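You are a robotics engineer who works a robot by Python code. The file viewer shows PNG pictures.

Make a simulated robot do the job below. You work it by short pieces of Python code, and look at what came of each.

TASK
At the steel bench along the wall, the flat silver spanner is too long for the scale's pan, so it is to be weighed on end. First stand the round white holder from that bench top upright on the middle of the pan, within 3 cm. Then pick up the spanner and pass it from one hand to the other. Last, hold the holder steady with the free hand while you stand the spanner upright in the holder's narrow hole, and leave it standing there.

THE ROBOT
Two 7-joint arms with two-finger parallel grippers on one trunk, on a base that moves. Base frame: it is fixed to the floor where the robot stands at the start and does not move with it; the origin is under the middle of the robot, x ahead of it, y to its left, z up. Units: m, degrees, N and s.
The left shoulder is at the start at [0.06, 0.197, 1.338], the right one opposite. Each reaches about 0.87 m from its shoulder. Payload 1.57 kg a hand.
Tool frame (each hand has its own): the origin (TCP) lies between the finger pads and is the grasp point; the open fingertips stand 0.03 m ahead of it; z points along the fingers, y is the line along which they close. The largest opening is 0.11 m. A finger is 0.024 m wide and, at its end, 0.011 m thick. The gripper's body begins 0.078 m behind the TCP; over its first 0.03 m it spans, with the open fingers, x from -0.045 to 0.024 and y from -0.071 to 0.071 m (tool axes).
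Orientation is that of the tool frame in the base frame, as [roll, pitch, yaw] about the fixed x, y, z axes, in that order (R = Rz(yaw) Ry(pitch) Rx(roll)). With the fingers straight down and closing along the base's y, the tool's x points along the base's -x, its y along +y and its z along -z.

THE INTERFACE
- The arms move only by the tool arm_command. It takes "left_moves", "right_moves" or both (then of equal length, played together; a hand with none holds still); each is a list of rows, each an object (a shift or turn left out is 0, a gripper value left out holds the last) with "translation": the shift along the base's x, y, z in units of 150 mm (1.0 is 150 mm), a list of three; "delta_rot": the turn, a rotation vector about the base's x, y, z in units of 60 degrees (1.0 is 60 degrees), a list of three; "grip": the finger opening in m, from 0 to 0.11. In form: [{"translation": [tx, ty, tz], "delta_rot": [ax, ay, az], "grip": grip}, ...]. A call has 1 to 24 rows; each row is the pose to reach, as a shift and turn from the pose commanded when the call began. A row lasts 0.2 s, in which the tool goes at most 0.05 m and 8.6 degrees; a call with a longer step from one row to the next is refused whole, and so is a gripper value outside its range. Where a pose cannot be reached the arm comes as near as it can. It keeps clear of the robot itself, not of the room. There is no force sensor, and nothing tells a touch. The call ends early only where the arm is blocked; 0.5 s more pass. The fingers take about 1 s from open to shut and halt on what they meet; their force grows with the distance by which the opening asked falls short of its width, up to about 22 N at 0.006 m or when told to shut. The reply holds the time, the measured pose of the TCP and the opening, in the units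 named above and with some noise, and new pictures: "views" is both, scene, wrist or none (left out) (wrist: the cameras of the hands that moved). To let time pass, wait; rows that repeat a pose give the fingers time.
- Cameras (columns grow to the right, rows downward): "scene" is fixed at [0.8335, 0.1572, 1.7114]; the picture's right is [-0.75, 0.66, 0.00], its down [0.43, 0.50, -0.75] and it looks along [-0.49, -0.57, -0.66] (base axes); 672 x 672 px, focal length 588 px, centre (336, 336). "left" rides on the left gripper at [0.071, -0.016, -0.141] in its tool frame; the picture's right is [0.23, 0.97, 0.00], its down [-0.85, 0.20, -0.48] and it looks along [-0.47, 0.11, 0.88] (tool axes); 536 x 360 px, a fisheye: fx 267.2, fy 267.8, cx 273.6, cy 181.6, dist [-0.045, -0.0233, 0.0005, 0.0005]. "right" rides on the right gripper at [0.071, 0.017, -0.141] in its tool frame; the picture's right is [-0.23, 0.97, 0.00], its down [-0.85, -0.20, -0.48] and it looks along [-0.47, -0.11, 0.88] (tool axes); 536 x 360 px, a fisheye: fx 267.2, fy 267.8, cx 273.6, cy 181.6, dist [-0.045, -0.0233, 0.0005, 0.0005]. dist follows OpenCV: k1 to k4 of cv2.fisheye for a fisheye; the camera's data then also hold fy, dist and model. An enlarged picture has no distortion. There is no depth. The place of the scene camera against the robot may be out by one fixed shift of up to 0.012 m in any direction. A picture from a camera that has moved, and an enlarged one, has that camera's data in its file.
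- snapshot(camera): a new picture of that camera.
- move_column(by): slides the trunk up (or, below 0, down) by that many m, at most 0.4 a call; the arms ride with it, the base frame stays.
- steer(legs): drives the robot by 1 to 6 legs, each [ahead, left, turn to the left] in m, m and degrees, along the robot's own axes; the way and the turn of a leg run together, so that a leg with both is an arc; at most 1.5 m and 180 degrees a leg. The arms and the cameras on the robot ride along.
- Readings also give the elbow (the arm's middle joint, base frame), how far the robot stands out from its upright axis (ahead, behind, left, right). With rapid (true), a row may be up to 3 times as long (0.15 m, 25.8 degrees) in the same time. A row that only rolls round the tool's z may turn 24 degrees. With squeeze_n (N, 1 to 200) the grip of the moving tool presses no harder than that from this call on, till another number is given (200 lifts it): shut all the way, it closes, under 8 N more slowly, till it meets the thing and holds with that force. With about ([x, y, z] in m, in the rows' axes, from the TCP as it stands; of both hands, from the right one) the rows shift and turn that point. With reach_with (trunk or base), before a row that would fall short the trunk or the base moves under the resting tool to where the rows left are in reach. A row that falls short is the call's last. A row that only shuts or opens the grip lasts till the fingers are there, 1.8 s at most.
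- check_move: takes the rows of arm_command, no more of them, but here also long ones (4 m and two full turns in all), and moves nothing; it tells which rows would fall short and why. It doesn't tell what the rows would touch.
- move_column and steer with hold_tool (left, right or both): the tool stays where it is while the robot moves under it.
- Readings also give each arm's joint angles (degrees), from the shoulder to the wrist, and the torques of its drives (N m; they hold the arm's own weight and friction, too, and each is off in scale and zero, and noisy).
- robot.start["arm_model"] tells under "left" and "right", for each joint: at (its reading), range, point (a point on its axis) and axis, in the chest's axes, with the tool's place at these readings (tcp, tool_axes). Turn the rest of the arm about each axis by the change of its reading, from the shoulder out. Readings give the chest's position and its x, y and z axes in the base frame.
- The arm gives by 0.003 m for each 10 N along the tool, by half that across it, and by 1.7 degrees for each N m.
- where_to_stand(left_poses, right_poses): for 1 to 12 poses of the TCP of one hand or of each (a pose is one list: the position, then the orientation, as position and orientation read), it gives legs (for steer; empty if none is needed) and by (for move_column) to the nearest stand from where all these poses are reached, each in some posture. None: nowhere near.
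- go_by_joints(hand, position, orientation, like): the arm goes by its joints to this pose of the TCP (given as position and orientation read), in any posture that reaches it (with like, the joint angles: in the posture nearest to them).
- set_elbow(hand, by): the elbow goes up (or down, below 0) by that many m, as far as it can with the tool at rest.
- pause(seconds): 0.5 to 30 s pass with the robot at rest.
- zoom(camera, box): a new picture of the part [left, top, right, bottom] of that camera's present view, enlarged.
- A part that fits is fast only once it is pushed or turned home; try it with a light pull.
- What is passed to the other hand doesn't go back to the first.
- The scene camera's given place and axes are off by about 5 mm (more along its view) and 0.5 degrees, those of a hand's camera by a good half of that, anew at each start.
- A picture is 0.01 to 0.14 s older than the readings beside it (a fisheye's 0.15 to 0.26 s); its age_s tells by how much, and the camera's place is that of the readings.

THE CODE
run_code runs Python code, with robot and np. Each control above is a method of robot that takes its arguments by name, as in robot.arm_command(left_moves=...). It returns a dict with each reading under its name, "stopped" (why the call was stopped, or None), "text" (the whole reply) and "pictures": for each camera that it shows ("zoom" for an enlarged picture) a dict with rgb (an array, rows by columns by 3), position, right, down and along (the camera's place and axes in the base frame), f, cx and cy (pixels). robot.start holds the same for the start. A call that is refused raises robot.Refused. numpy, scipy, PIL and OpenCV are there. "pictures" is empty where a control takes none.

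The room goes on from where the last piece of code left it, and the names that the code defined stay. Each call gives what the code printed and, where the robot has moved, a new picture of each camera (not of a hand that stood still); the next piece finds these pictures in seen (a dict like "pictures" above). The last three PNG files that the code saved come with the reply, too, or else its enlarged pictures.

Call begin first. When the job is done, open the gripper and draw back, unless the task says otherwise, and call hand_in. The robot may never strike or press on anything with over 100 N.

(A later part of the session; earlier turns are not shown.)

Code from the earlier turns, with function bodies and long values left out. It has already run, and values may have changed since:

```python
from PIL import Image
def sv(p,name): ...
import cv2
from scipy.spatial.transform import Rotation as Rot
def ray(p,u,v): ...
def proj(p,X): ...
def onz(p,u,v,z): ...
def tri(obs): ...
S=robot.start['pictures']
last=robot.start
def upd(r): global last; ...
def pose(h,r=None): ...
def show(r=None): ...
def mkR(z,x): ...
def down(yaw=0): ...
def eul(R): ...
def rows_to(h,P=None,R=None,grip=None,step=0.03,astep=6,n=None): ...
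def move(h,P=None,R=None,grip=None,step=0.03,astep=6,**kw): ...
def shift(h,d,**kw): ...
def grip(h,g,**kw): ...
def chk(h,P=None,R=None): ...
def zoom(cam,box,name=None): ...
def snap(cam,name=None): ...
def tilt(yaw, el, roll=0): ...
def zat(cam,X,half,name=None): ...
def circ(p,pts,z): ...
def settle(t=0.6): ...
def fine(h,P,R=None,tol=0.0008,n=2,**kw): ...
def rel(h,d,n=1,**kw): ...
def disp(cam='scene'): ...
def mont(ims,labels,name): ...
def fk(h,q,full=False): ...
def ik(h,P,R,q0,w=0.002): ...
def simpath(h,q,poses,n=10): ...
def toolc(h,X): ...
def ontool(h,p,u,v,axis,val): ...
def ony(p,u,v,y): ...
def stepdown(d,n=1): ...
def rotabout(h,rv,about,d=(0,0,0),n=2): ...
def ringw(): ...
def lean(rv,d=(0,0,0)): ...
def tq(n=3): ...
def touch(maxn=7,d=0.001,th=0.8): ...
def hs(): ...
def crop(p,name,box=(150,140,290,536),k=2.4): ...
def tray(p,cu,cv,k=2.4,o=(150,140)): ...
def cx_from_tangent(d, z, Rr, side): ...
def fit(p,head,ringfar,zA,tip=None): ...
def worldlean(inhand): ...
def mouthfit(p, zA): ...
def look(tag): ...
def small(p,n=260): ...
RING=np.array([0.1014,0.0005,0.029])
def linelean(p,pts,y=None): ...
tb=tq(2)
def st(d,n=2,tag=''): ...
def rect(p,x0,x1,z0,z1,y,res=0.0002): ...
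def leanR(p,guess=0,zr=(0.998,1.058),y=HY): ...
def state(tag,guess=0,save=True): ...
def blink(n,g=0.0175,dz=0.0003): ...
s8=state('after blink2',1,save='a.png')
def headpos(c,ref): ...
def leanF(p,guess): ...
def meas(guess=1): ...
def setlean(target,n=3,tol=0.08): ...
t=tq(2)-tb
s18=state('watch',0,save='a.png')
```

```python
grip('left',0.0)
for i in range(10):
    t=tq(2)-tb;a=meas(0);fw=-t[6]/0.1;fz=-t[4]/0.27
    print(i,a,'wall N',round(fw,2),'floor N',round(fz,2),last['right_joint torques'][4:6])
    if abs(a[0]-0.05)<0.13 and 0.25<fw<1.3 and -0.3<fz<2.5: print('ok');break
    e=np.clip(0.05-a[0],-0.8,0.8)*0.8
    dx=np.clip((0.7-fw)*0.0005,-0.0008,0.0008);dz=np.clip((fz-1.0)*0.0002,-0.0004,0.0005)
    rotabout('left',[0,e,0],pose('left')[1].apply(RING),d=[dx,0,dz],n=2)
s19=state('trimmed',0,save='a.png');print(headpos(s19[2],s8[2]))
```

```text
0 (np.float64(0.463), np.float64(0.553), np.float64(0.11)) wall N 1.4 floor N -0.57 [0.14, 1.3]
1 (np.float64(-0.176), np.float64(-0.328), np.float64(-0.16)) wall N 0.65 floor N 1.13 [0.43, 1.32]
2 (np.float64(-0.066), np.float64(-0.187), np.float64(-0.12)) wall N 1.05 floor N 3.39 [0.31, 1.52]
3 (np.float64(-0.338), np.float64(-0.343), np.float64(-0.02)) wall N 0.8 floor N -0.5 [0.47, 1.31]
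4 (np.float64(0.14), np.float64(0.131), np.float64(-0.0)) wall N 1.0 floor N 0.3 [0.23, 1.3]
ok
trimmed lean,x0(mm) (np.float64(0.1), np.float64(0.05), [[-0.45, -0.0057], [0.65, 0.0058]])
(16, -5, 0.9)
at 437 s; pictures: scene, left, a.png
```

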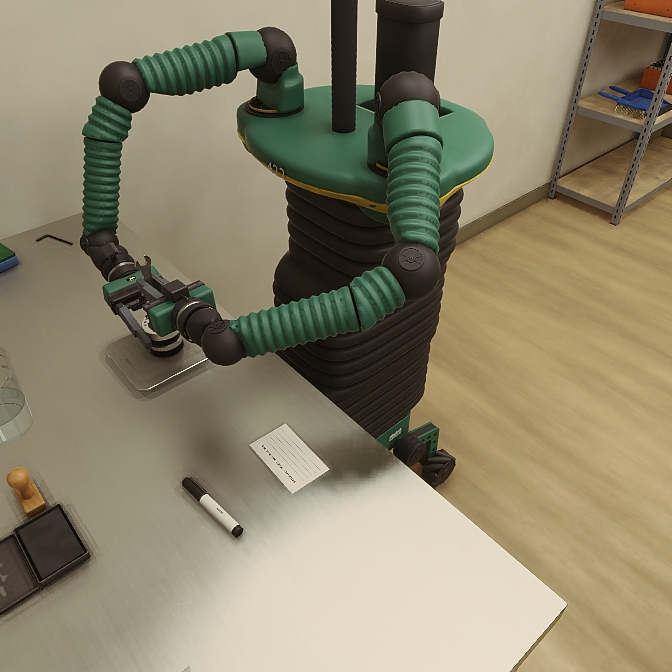

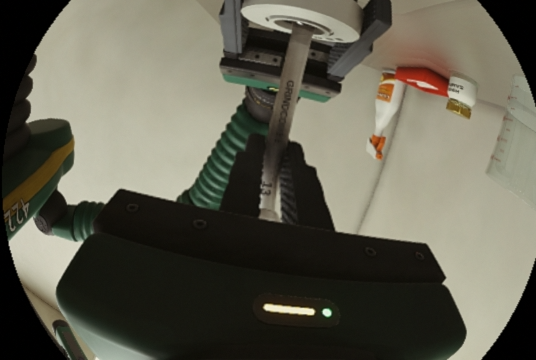

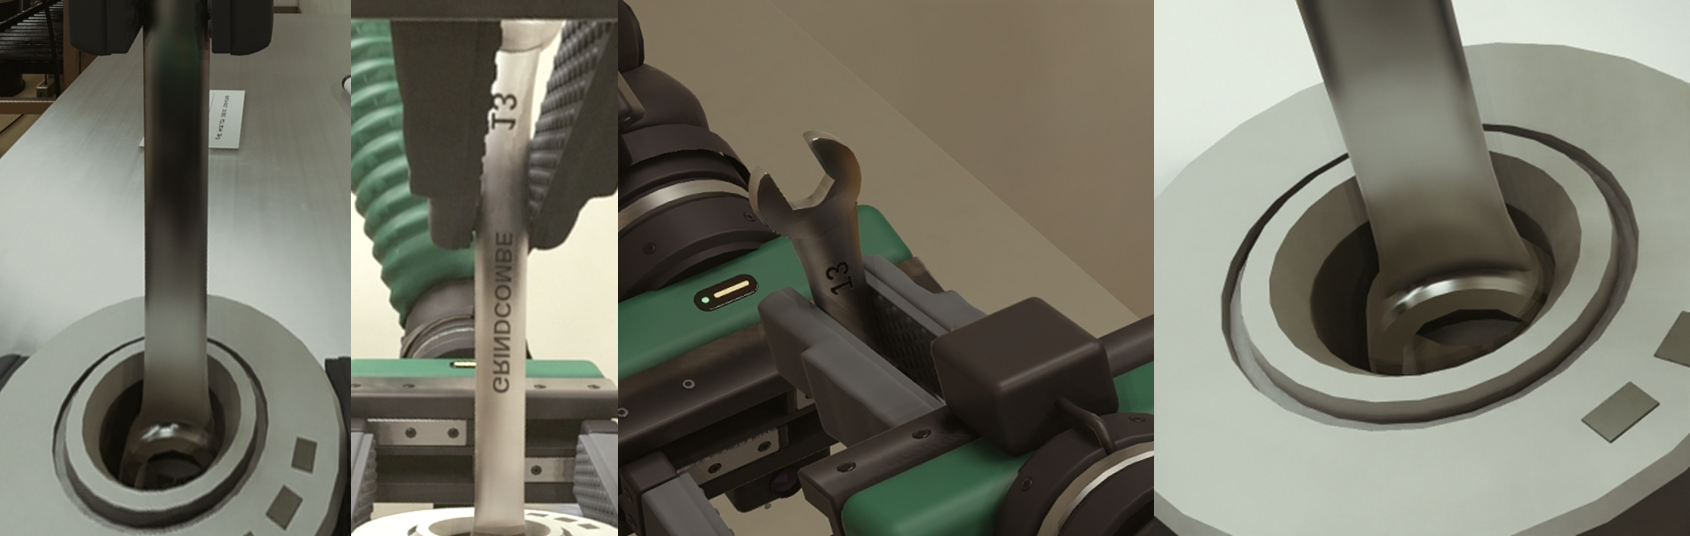

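```python
grip('left',0.0215);print(last['time'],last['left_finger_gap'],meas(0))
for dt in (1,4):
    settle(dt);print(last['time'],meas(0),last['right_joint torques'],last['right_orientation'])
s20=state('watch',0,save='a.png');print(headpos(s20[2],s8[2]))
```

```text
438.0 0.0217 (np.float64(0.755), np.float64(0.394), np.float64(-0.33))
439.0 (np.float64(0.782), np.float64(0.417), np.float64(-0.33)) [0.09, -16.61, 2.8, -2.51, 0.47, 1.16, -0.02] [-180.0, -70.1, 89.8]
443.0 (np.float64(0.862), np.float64(0.483), np.float64(-0.34)) [0.14, -16.63, 2.67, -2.5, 0.53, 1.2, -0.04] [-180.0, -70.1, 89.8]
watch lean,x0(mm) (np.float64(0.87), np.float64(-0.35), [[0.3, -0.0061], [1.45, 0.0054]])
(8, -1, 0.96)
at 443 s; pictures: scene, left, a.png
```

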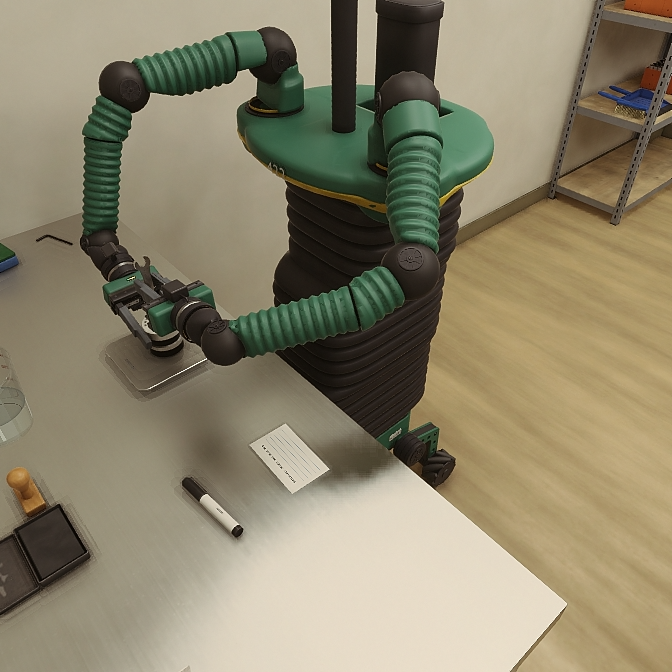

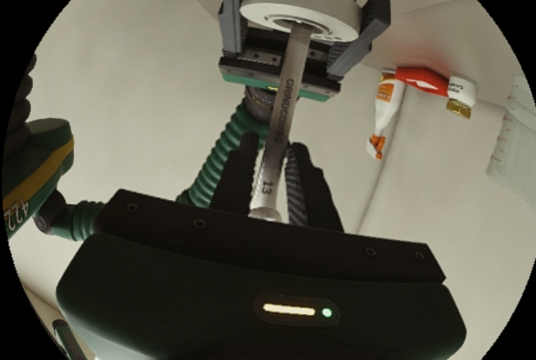

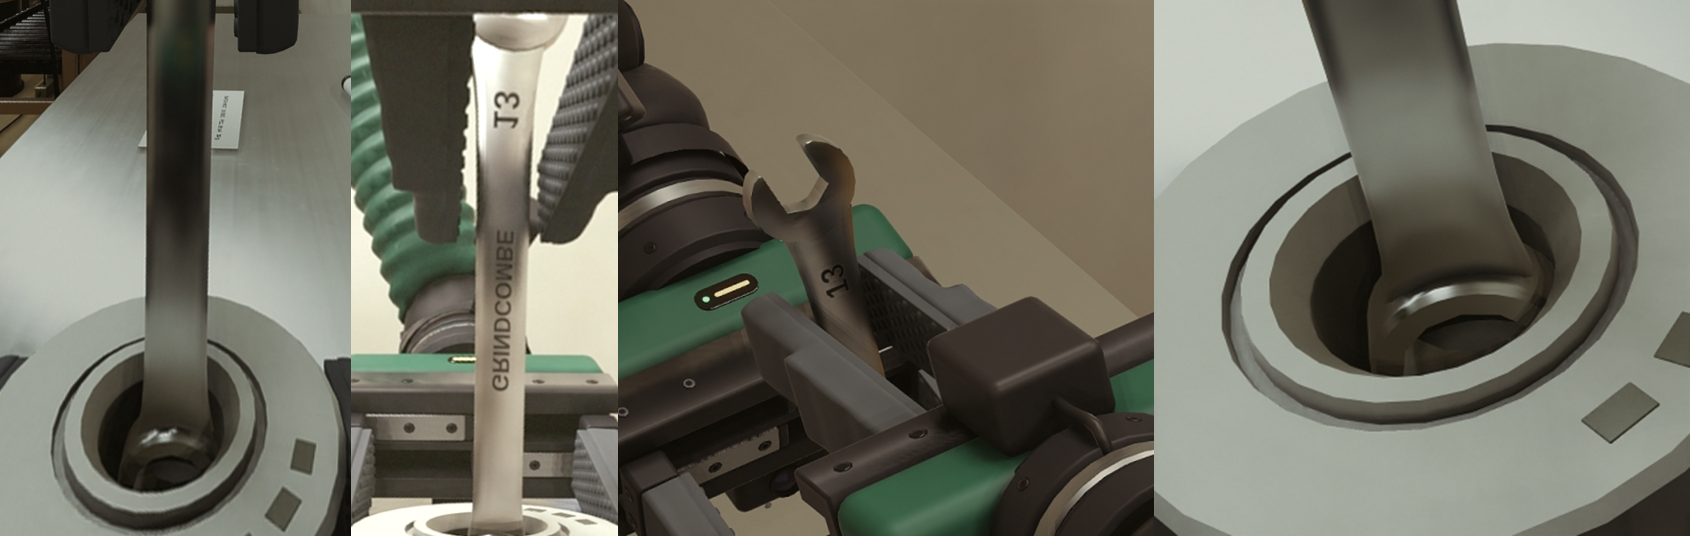

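```python
def trim(target,tol=0.13):
    grip('left',0.0)
    for i in range(12):
        t=tq(2)-tb;a=meas(0);fw=-t[6]/0.1;fz=-t[4]/0.27
        print('  ',i,a[0],a[2],'wall',round(fw,2),'floor',round(fz,2))
        if abs(a[0]-target)<tol and 0.3<fw<0.95 and 0.4<fz<3.2: return True
        e=np.clip(target-a[0],-0.8,0.8)*0.7
        dx=np.clip((0.6-fw)*0.0005,-0.0008,0.0008);dz=np.clip((fz-1.8)*0.00015,-0.0004,0.0004)
        rotabout('left',[0,e,0],pose('left')[1].apply(RING),d=[dx,0,dz],n=2)
    return False
ok=trim(-0.25);print(ok)
grip('left',0.0215);print(last['time'],last['left_finger_gap'],meas(0))
for dt in (1,4):
    settle(dt);print(last['time'],meas(0),last['right_joint torques'],last['right_orientation'])
s21=state('watch',0,save='a.png');print(headpos(s21[2],s8[2]))
```

```text
0 0.532 -0.28 wall 0.3 floor 1.2
   1 0.234 0.14 wall 1.35 floor -0.67
   2 -0.21 0.06 wall 1.0 floor -0.98
   3 -0.613 -0.29 wall 0.05 floor 3.93
   4 -0.699 -0.27 wall -0.5 floor 6.41
   5 0.064 -0.25 wall 1.55 floor 3.63
   6 -0.083 -0.25 wall 0.3 floor 4.0
   7 -0.083 -0.25 wall 0.45 floor 3.87
   8 -0.663 0.04 wall 0.15 floor -0.54
   9 -0.597 -0.09 wall 0.2 floor -0.15
   10 0.01 0.01 wall 0.95 floor 2.85
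   11 -0.238 -0.16 wall 0.05 floor 3.52
False
463.4 0.0218 (np.float64(-0.228), np.float64(-0.425), np.float64(-0.21))
464.4 (np.float64(1.701), np.float64(1.211), np.float64(-0.42)) [-0.06, -16.58, 2.89, -2.46, 0.52, 1.24, -0.03] [180.0, -70.1, 89.9]
468.4 (np.float64(1.7), np.float64(1.217), np.float64(-0.42)) [0.11, -16.55, 2.75, -2.46, 0.52, 1.19, -0.03] [180.0, -70.1, 89.9]
watch lean,x0(mm) (np.float64(1.72), np.float64(-0.42), [[1.15, -0.0062], [2.3, 0.0054]])
(-2, 2, 0.93)
at 468 s; pictures: scene, left, a.png
```

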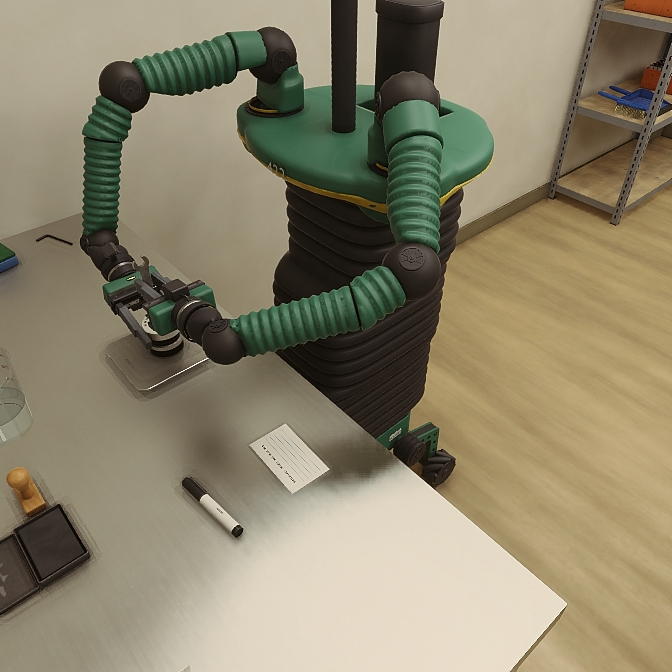

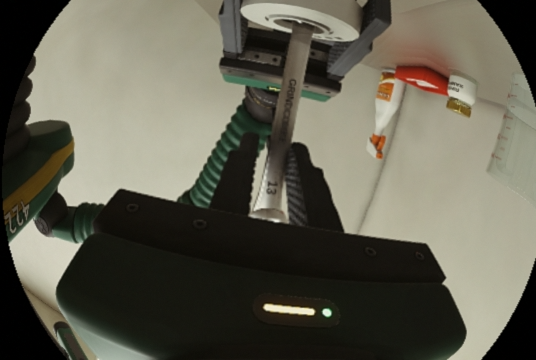

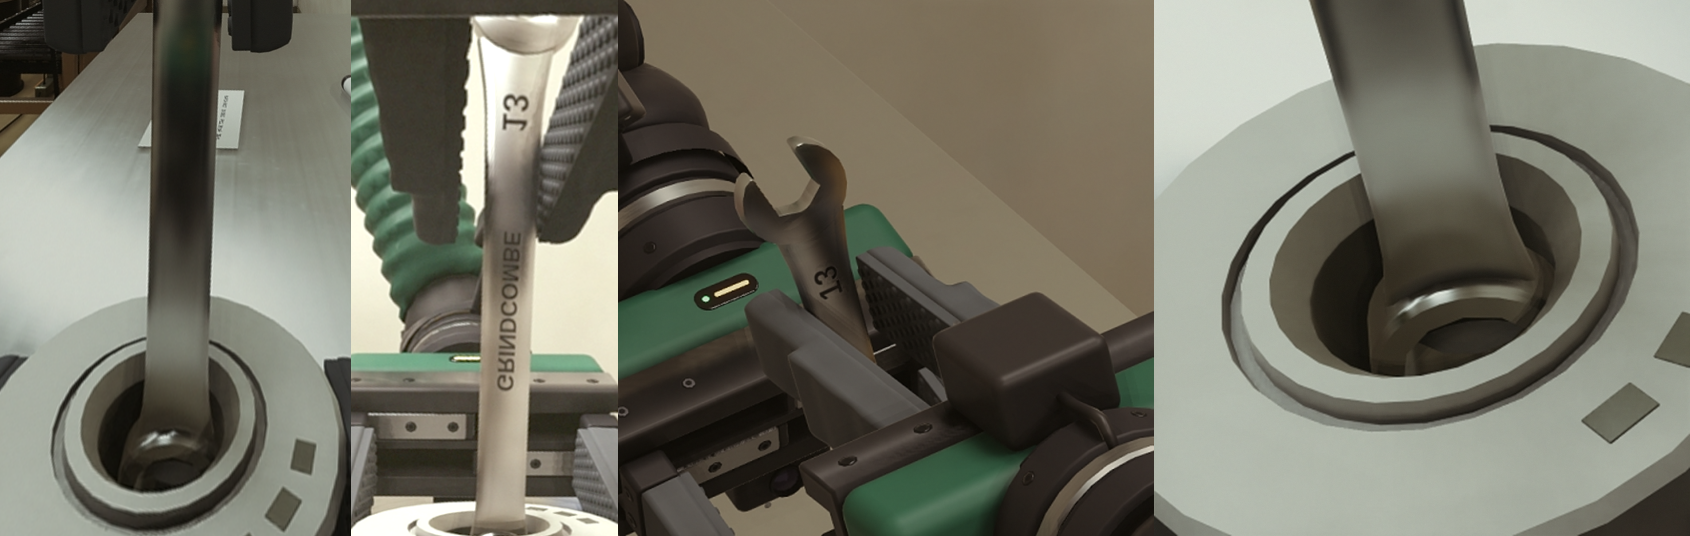

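```python
def rtq(n=3):
    a=[]
    for i in range(n):
        settle(0.5);a.append(last['right_joint torques'])
    return np.mean(a,0)
def jac(h,q):
    P,Rt,pts=fk(h,q,True);J=np.zeros((6,7))
    for i in range(7):
        dq=np.array(q,float);dq[i]+=0.01;P2,R2=fk(h,dq)
        J[:3,i]=(P2-P)/np.radians(0.01);J[3:,i]=Rot.from_matrix(R2@Rt.T).as_rotvec()/np.radians(0.01)
    return J
Jr=jac('right',last['right_joint angles']);rfree=np.array([0.0,-16.1,2.68,-2.14,0.455,1.0,-0.035])
Wt=1/np.array([0.25,0.2,0.12,0.15,0.03,0.03,0.02])
def rforce():
    t=rtq()-rfree;return np.linalg.lstsq(Jr[:3].T*Wt[:,None],t*Wt,rcond=None)[0],t
for i in range(8):
    F,t=rforce();print(i,'force of right hand on holder',np.round(F,2),np.round(t,2),meas(1))
    if -3.2<F[2]<-1.2 and abs(F[0])<0.7 and abs(F[1])<1.0: print('ok');break
    d=np.clip(np.array([-F[0]*0.0004,-F[1]*0.0002,(-2.0-F[2])*0.0003]),-0.0008,0.0008)
    rel('right',d,squeeze_n=10)
s22=state('watch',1,save='a.png');print(headpos(s22[2],s8[2]))
```

```text
0 force of right hand on holder [ 0.06 -0.32  1.05] [-0.01 -0.44  0.17 -0.38  0.07  0.19  0.01] (np.float64(1.704), np.float64(1.217), np.float64(-0.42))
1 force of right hand on holder [-1.57 -1.18 -2.23] [ 0.04  1.47 -1.25  0.59 -0.53 -0.41  0.02] (np.float64(1.826), np.float64(0.769), np.float64(-0.98))
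2 force of right hand on holder [ 1.09 -0.15 -2.54] [-0.06  0.8  -0.81 -0.49  0.01 -0.64  0.03] (np.float64(1.617), np.float64(0.678), np.float64(-0.87))
3 force of right hand on holder [ 0.14  0.64 -2.53] [-0.52  1.03 -0.51  0.09 -0.16 -0.49  0.02] (np.float64(1.682), np.float64(0.796), np.float64(-0.82))
ok
watch lean,x0(mm) (np.float64(1.7), np.float64(-0.85), [[1.1, -0.0066], [2.3, 0.0049]])
(0, 1, 0.94)
at 476 s; pictures: scene, a.png
```

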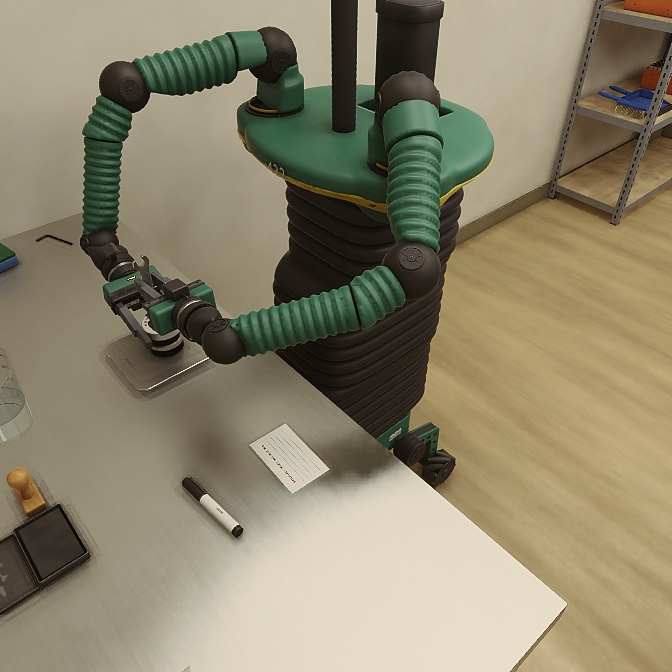

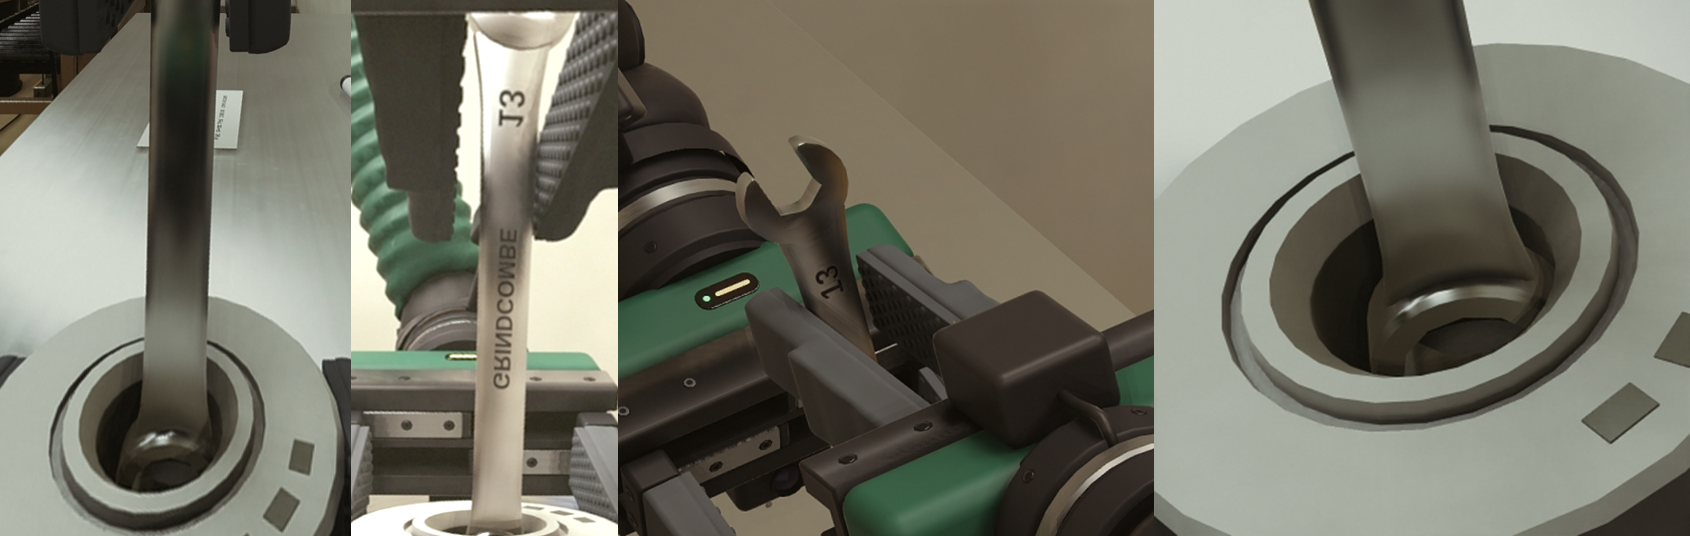

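```python
def trim(target,tol=0.15,n=20):
    grip('left',0.0)
    for i in range(n):
        t=tq(2)-tb;a=meas(0);fw=-t[6]/0.1;fz=-(t[4]-0.08)/0.27
        print('  ',i,a[0],a[2],'wall',round(fw,2),'floor',round(fz,2))
        if abs(a[0]-target)<tol and 0.45<fw<1.35 and 0.4<fz<3.0: return True
        e=np.clip(target-a[0],-0.8,0.8)*0.5
        dx=np.clip((0.85-fw)*0.0004,-0.0008,0.0008);dz=np.clip((fz-1.5)*0.0001,-0.0003,0.0003)
        rotabout('left',[0,e,0],pose('left')[1].apply(RING),d=[dx,0,dz],n=2)
    return False
ok=trim(-0.1);print(ok)
if ok:
    grip('left',0.0215);print(last['time'],last['left_finger_gap'],meas(0))
    for dt in (1,4):
        settle(dt);print(last['time'],meas(0),last['right_joint torques'],last['right_orientation'])
s23=state('watch',0,save='a.png');print(headpos(s23[2],s8[2]))
```

```text
0 -0.121 -1.07 wall -0.2 floor 2.46
   1 0.209 -0.39 wall 1.35 floor 2.43
   2 -0.215 -0.31 wall 0.8 floor 3.5
   3 -0.202 -0.11 wall 1.25 floor -0.72
   4 -0.499 -0.17 wall -0.45 floor -0.07
   5 0.012 -0.11 wall 1.5 floor 3.41
   6 0.096 -0.15 wall 1.55 floor -0.5
   7 -0.116 -0.09 wall -0.0 floor 2.06
   8 -0.041 -0.08 wall 0.7 floor 3.2
   9 0.305 -0.05 wall 1.5 floor -0.43
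   10 -0.12 0.03 wall 0.75 floor 0.67
True
494.6 0.0219 (np.float64(-0.025), np.float64(-0.12), np.float64(-0.1))
495.6 (np.float64(-0.02), np.float64(-0.128), np.float64(-0.11)) [-0.22, -14.65, 1.79, -1.74, 0.06, 0.57, 0.02] [-180.0, -70.1, 89.9]
499.6 (np.float64(-0.019), np.float64(-0.904), np.float64(-0.89)) [-0.32, -14.95, 1.82, -1.77, 0.08, 0.56, 0.01] [-180.0, -70.1, 89.9]
watch lean,x0(mm) (np.float64(-0.03), np.float64(-0.87), [[-0.65, -0.0066], [0.6, 0.0048]])
(18, -4, 0.89)
at 500 s; pictures: scene, a.png
```

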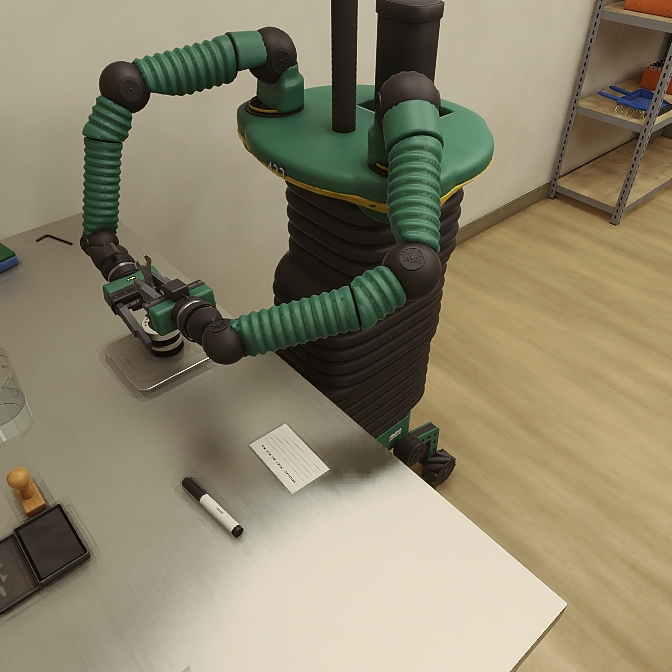

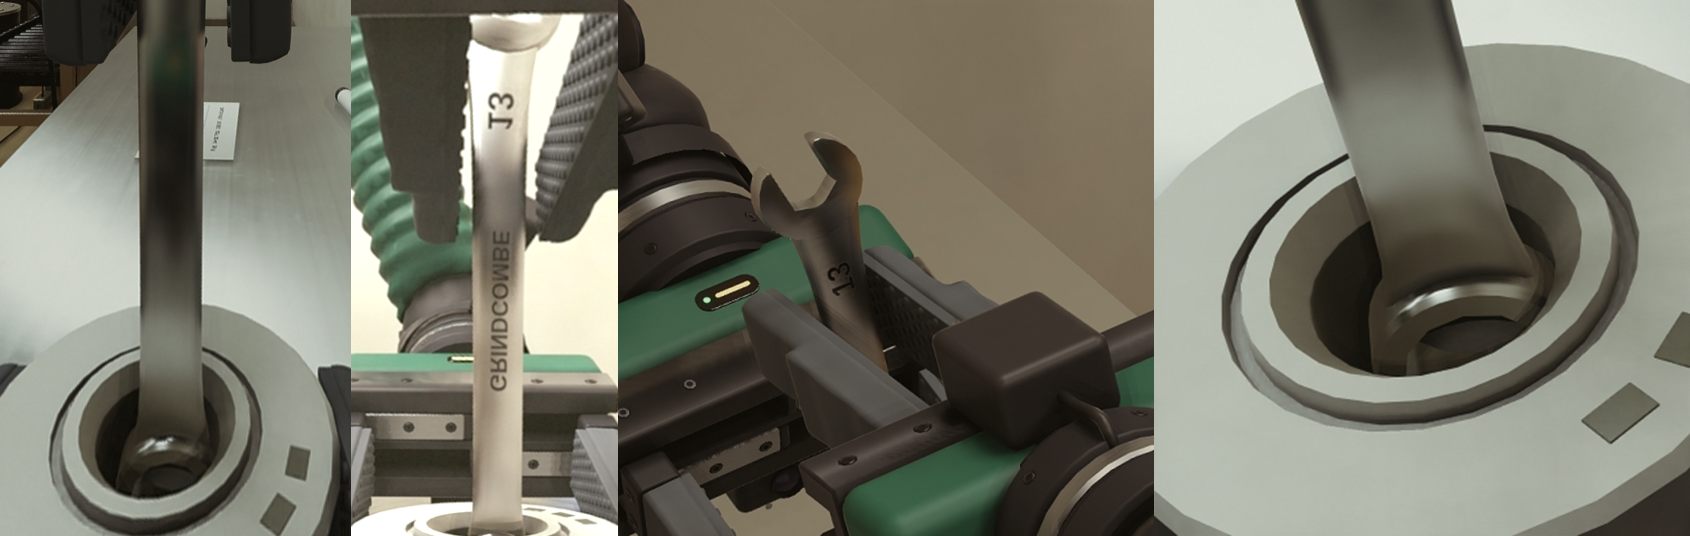

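```python
def headsub(ref):
    c=zoom('scene',[115,235,195,315])
    A=cv2.cvtColor(np.asarray(ref['rgb']).astype(np.uint8),cv2.COLOR_RGB2GRAY)[158:235,205:315]
    B=cv2.cvtColor(np.asarray(c['rgb']).astype(np.uint8),cv2.COLOR_RGB2GRAY)
    r=cv2.matchTemplate(B,A,cv2.TM_CCOEFF_NORMED);_,m,_,l=cv2.minMaxLoc(r);x,y=l
    sx=(r[y,x-1]-r[y,x+1])/(2*(r[y,x-1]-2*r[y,x]+r[y,x+1]));sy=(r[y-1,x]-r[y+1,x])/(2*(r[y-1,x]-2*r[y,x]+r[y+1,x]))
    return round(float(x+sx-205),2),round(float(y+sy-158),2),round(float(m),2)
REF=s23[2];print(headsub(REF))
grip('right',0.09,squeeze_n=200);print(last['time'],last['right_finger_gap'],meas(0),headsub(REF))
for dt in (1,3):
    settle(dt);print(last['time'],meas(0),headsub(REF))
s24=state('right open',0,save='a.png')
```

```text
(0.0, -0.0, 1.0)
500.2 0.0895 (np.float64(0.1), np.float64(0.122), np.float64(0.03)) (-0.04, -0.01, 1.0)
501.2 (np.float64(0.097), np.float64(-0.036), np.float64(-0.13)) (-0.04, -0.01, 1.0)
504.2 (np.float64(0.094), np.float64(-0.034), np.float64(-0.12)) (-0.04, -0.01, 1.0)
right open lean,x0(mm) (np.float64(0.07), np.float64(-0.1), [[-0.5, -0.0058], [0.65, 0.0056]])
at 504 s; pictures: scene, right, a.png
```

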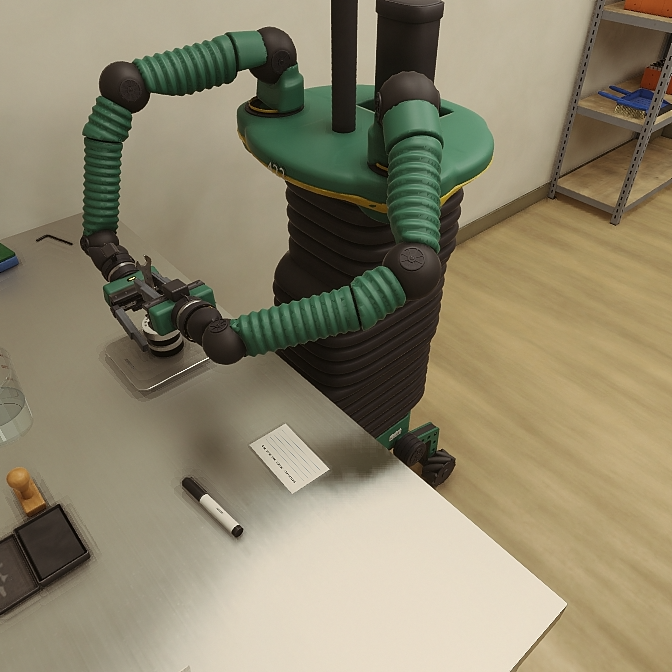

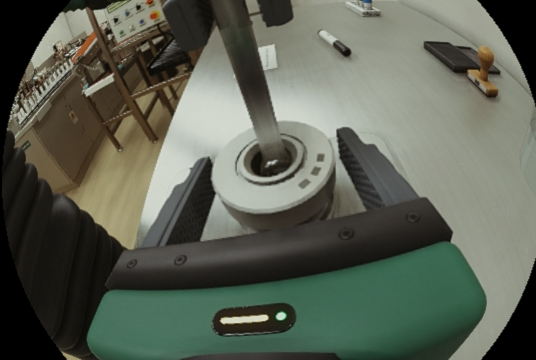

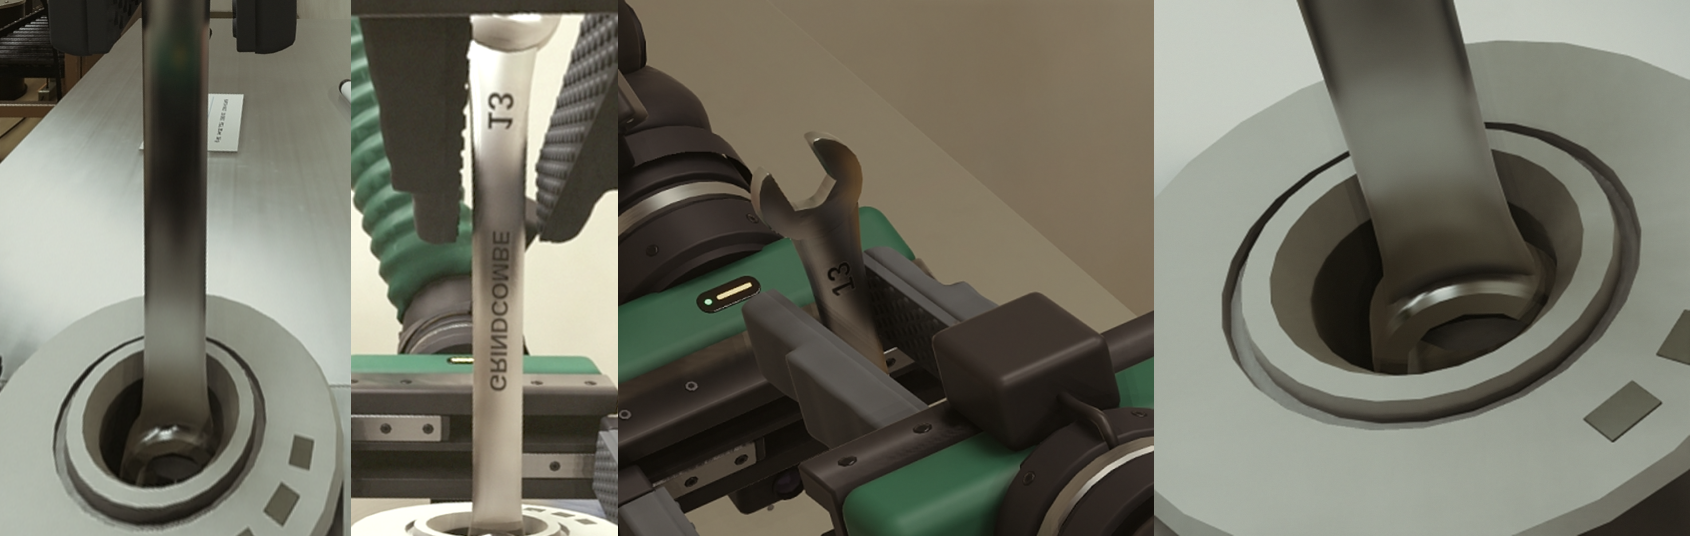

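```python
grip('right',0.11)
rel('right',[0,-0.11,0.035],n=9);settle();print(last['time'],headsub(REF))
for dt in (15,15):
    settle(dt);print(last['time'],headsub(REF))
show()
zoom('right',[200,20,340,160],'a.png')
zoom('left',[215,100,335,220],'b.png')
```

```text
507.9 (-92.9, 202.44, 0.7)
522.9 (-92.89, 202.69, 0.7)
537.9 (-92.93, 202.61, 0.7)
t 537.9 stopped None base [-0.0008, -0.7279, 0.4] chest [0.002, -0.7279, 1.344] out [0.583, 0.299, 0.469, 0.394]
  left [0.5134, -0.7099, 1.0769] [172.4, 84.0, 82.6] gap 0.0219 q [54.5, 120.5, 81.6, 81.7, -29.3, 57.0, -100.8] tq [-0.98, -7.98, 5.46, 3.15, 1.38, 0.03, 0.06] elb [0.2399, -0.3341, 1.1815]
  right [0.512, -0.8381, 1.0071] [-179.7, -70.2, 89.4] gap 0.1101 q [21.5, 81.2, 5.0, 74.9, 61.1, 75.7, 24.8] tq [-0.12, -16.59, 1.74, -2.74, 0.54, 0.98, -0.03] elb [0.3496, -1.037, 1.3584]
at 538 s; pictures: scene, right, a.png, b.png
```

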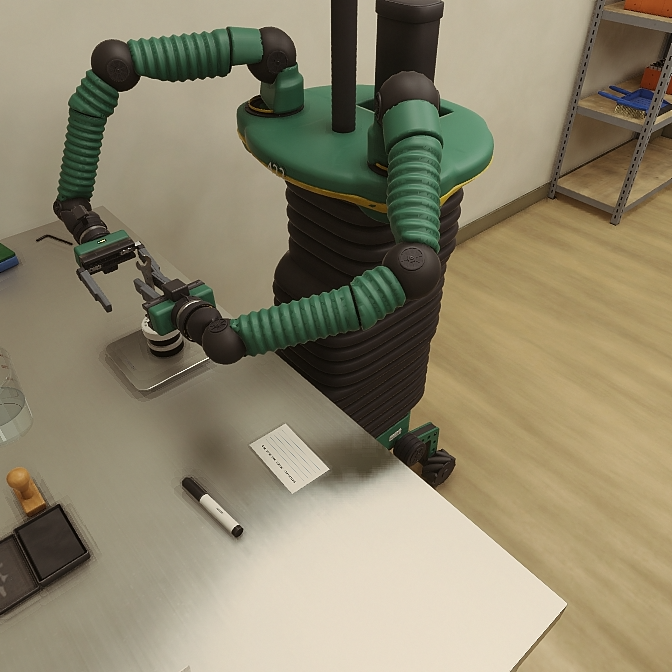

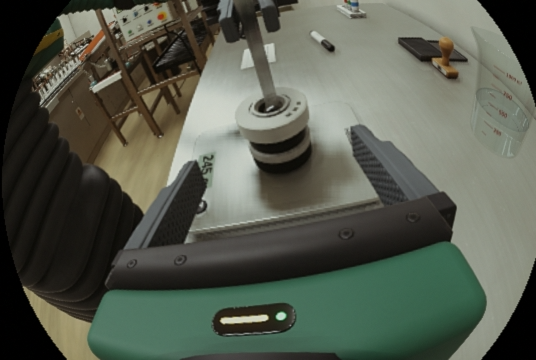

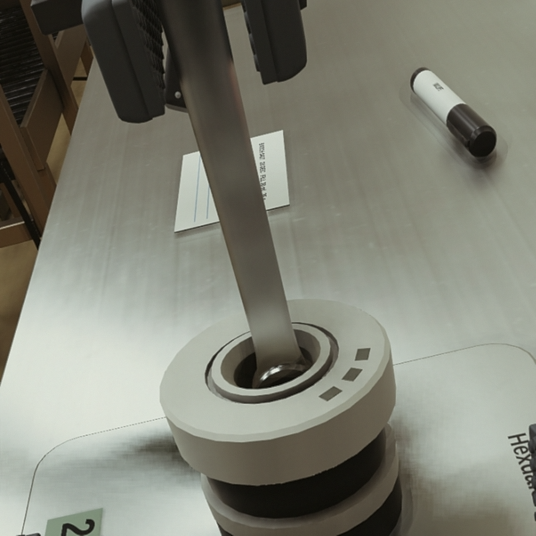

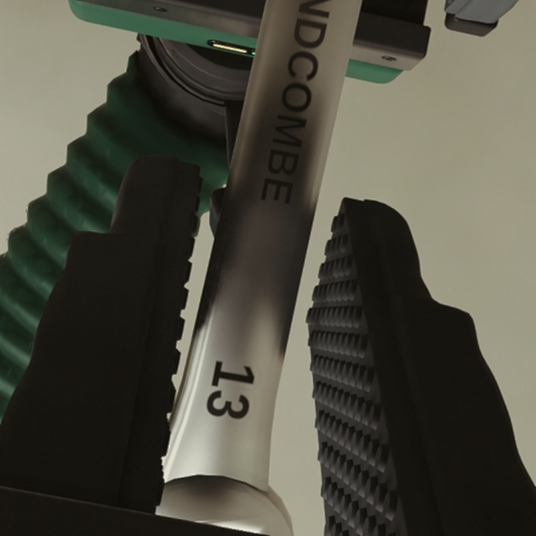

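```python
def tm(ref,cur,box):
    A=cv2.cvtColor(np.asarray(ref['rgb']).astype(np.uint8),cv2.COLOR_RGB2GRAY)[box[1]:box[3],box[0]:box[2]]
    B=cv2.cvtColor(np.asarray(cur['rgb']).astype(np.uint8),cv2.COLOR_RGB2GRAY)[box[1]-40:box[3]+40,box[0]-40:box[2]+40]
    r=cv2.matchTemplate(B,A,cv2.TM_CCOEFF_NORMED);_,m,_,l=cv2.minMaxLoc(r);x,y=l
    x=min(max(x,1),r.shape[1]-2);y=min(max(y,1),r.shape[0]-2)
    sx=(r[y,x-1]-r[y,x+1])/(2*(r[y,x-1]-2*r[y,x]+r[y,x+1]));sy=(r[y-1,x]-r[y+1,x])/(2*(r[y-1,x]-2*r[y,x]+r[y+1,x]))
    return round(float(x+sx-40),2),round(float(y+sy-40),2),round(float(m),2)
c=zoom('scene',[115,235,195,315]);B13=(264,325,300,370)
print('mark 13 shift px (about 10 px per degree)',tm(REF,c,B13))
Image.fromarray(np.hstack([REF['rgb'],c['rgb']]).astype(np.uint8)).save('a.png')
```

```text
mark 13 shift px (about 10 px per degree) (-0.03, -0.03, 1.0)
at 538 s; pictures: a.png
```

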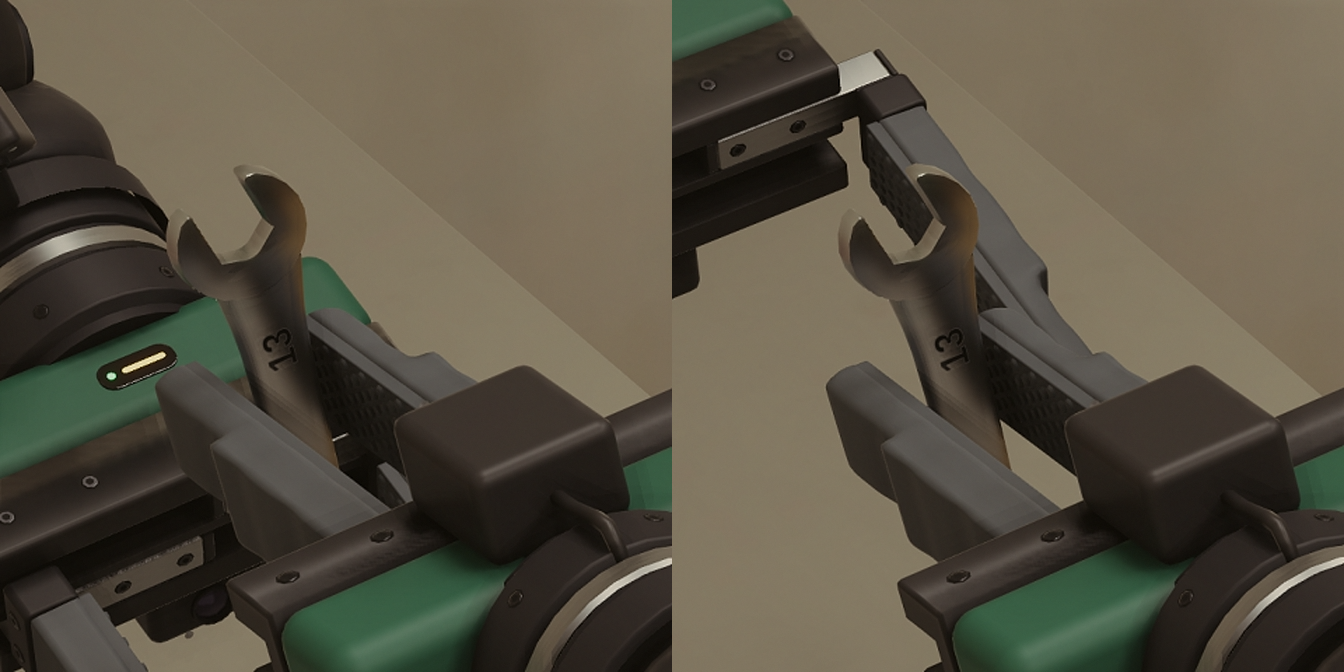

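```python
grip('left',0.05);settle(0.5);print(tm(REF,zoom('scene',[115,235,195,315]),B13))
grip('left',0.10)
rel('left',[0,0.10,0.012],n=8);settle(0.5);print(tm(REF,zoom('scene',[115,235,195,315]),B13))
move('left',[0.46,-0.50,1.20],tilt(-90,30,0),step=0.02,astep=4)
move('right',[0.48,-0.93,1.10],tilt(90,30,180),step=0.02,astep=4);settle(1.0);show()
print(tm(REF,zoom('scene',[115,235,195,315]),B13))
f1=zoom('scene',[85,235,250,400],'a.png')
f2=zat('right',[0.51,-0.726,1.02],80,'b.png')
```

```text
(-0.03, -0.09, 0.79)
(-0.12, -0.05, 0.71)
pos err [ 0.0006 -0.0031 -0.0026] time: 547.0
left_position: [0.4605, -0.5003, 1.1988]
left_orientation: [-179.8, 60.1, 90.2]
left_finger_gap: 0.1004
left_joint angles: [78.8, 89.8, 86.4, 96.5, -30.4, 73.0, -84.3]
left_joint torques: [-0.78, -8.94, 6.45, -0.24, 1.4, -0.23, 0.06]
left_elbow: [0.1495, -0.2337, 1.3412]
right_position: 
t 548.0 stopped None base [-0.0008, -0.7279, 0.4] chest [0.0024, -0.7262, 1.3419] out [0.551, 0.299, 0.557, 0.468]
  left [0.4609, -0.5003, 1.1986] [-179.7, 60.1, 90.2] gap 0.1004 q [78.8, 89.8, 86.4, 96.5, -30.4, 73.0, -84.3] tq [-0.62, -9.06, 6.27, -0.39, 1.41, -0.23, 0.08] elb [0.1495, -0.2337, 1.3412]
  right [0.4799, -0.9271, 1.1022] [179.4, -59.8, 90.5] gap 0.1101 q [24.9, 58.5, -3.4, 91.6, 54.8, 77.9, 25.6] tq [-0.22, -15.77, 0.49, -3.1, 0.51, 0.88, -0.01] elb [0.316, -1.0454, 1.475]
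(-0.13, -0.06, 0.71)
at 548 s; pictures: scene, right, left, a.png, b.png
```

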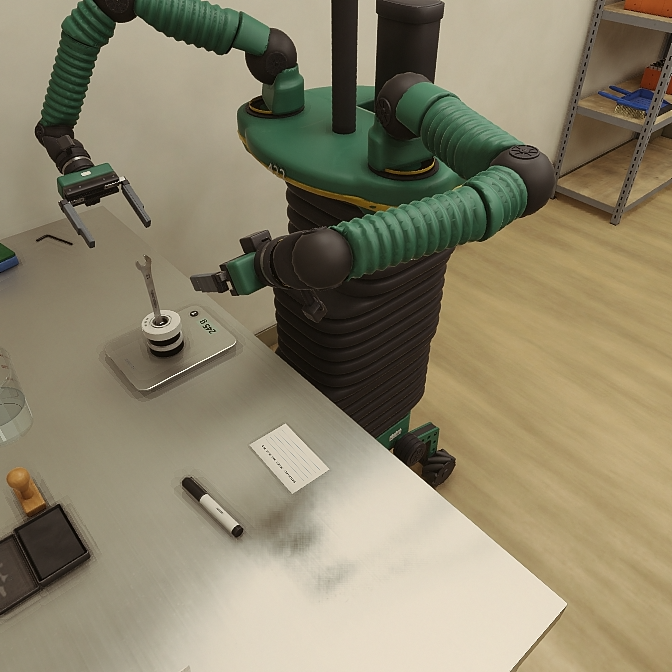

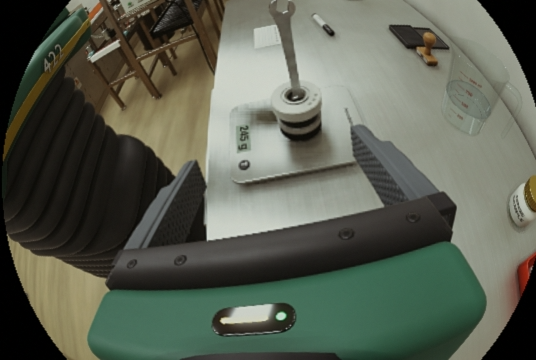

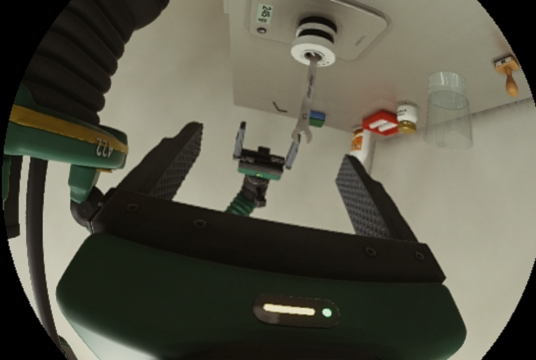

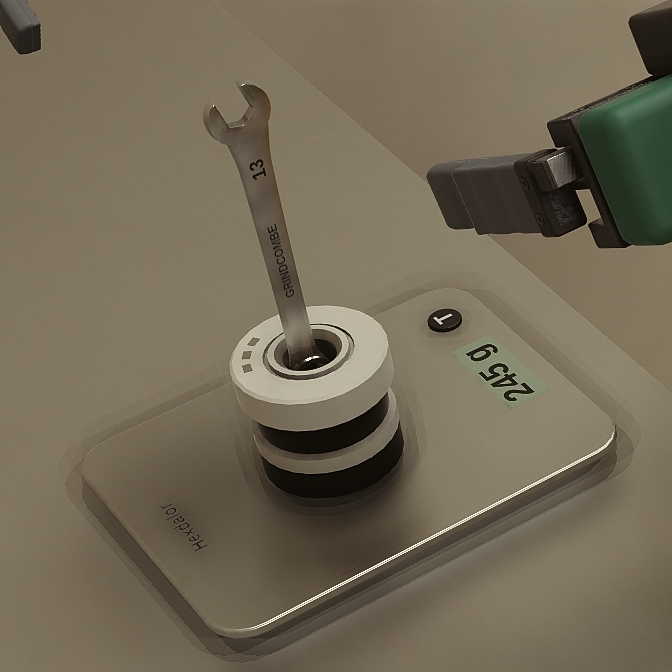

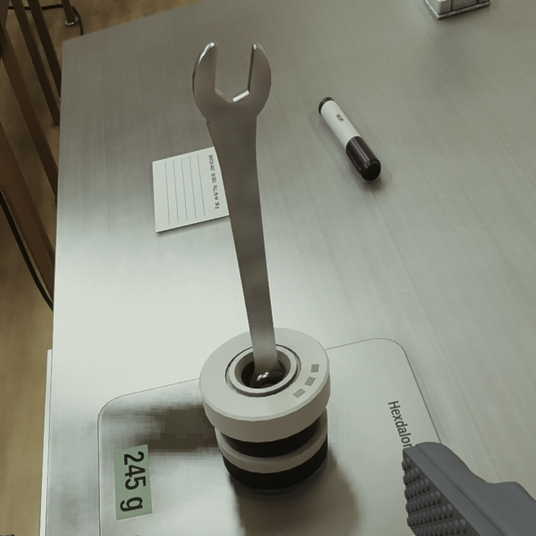

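```python
c0=zoom('scene',[115,235,195,315]);settle(30);c1=zoom('scene',[115,235,195,315])
print('shift in 30 s',tm(c0,c1,(160,160,310,300)))
m=onz(f2,264,370,0.9835);print('holder',m,'off pan middle (mm)',1000*np.hypot(m[0]-0.5005,m[1]+0.726))
now=snap('scene')
for n,b in dict(card=(250,423,328,492),marker=(180,476,245,538),allen=(41,232,75,248),scale_corner=(104,345,150,392),stamp=(41,500,92,590)).items():
    print(n,tm(S['scene'],now,b))
zoom('scene',[85,235,250,400],'a.png')
```

```text
shift in 30 s (0.0, -0.0, 1.0)
holder [ 0.5118 -0.7275  0.9835] off pan middle (mm) 11.393521962598046
card (0.01, -0.0, 0.87)
marker (0.01, 0.01, 0.98)
allen (0.01, -0.01, 1.0)
scale_corner (-0.08, 0.13, 0.54)
stamp (0.02, -0.0, 1.0)
at 578 s; pictures: scene, a.png
```

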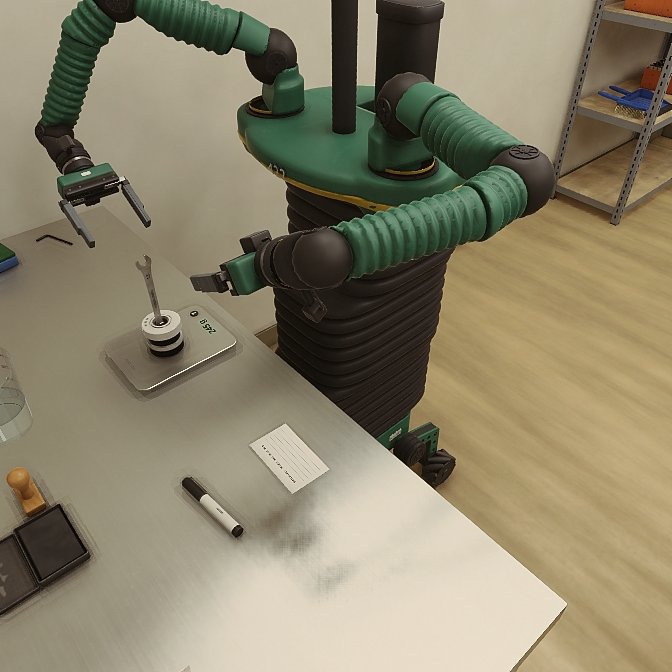

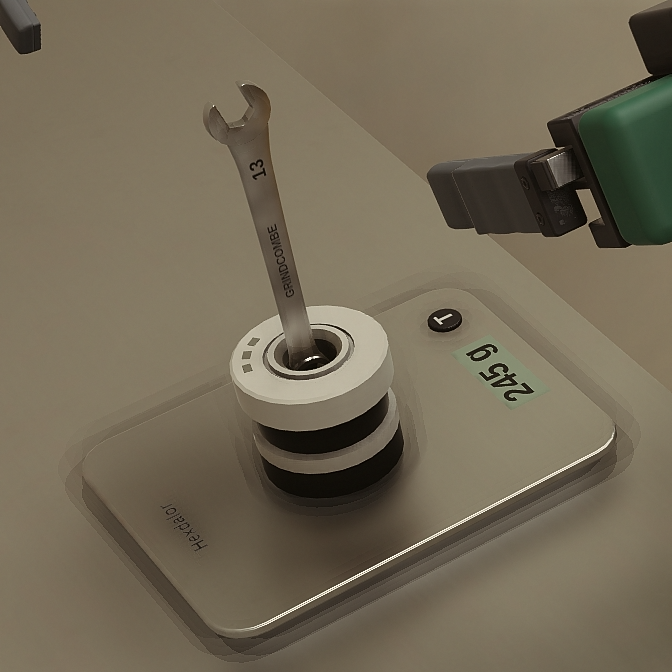

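Request:
hand_in()

```text
Handed in.
```

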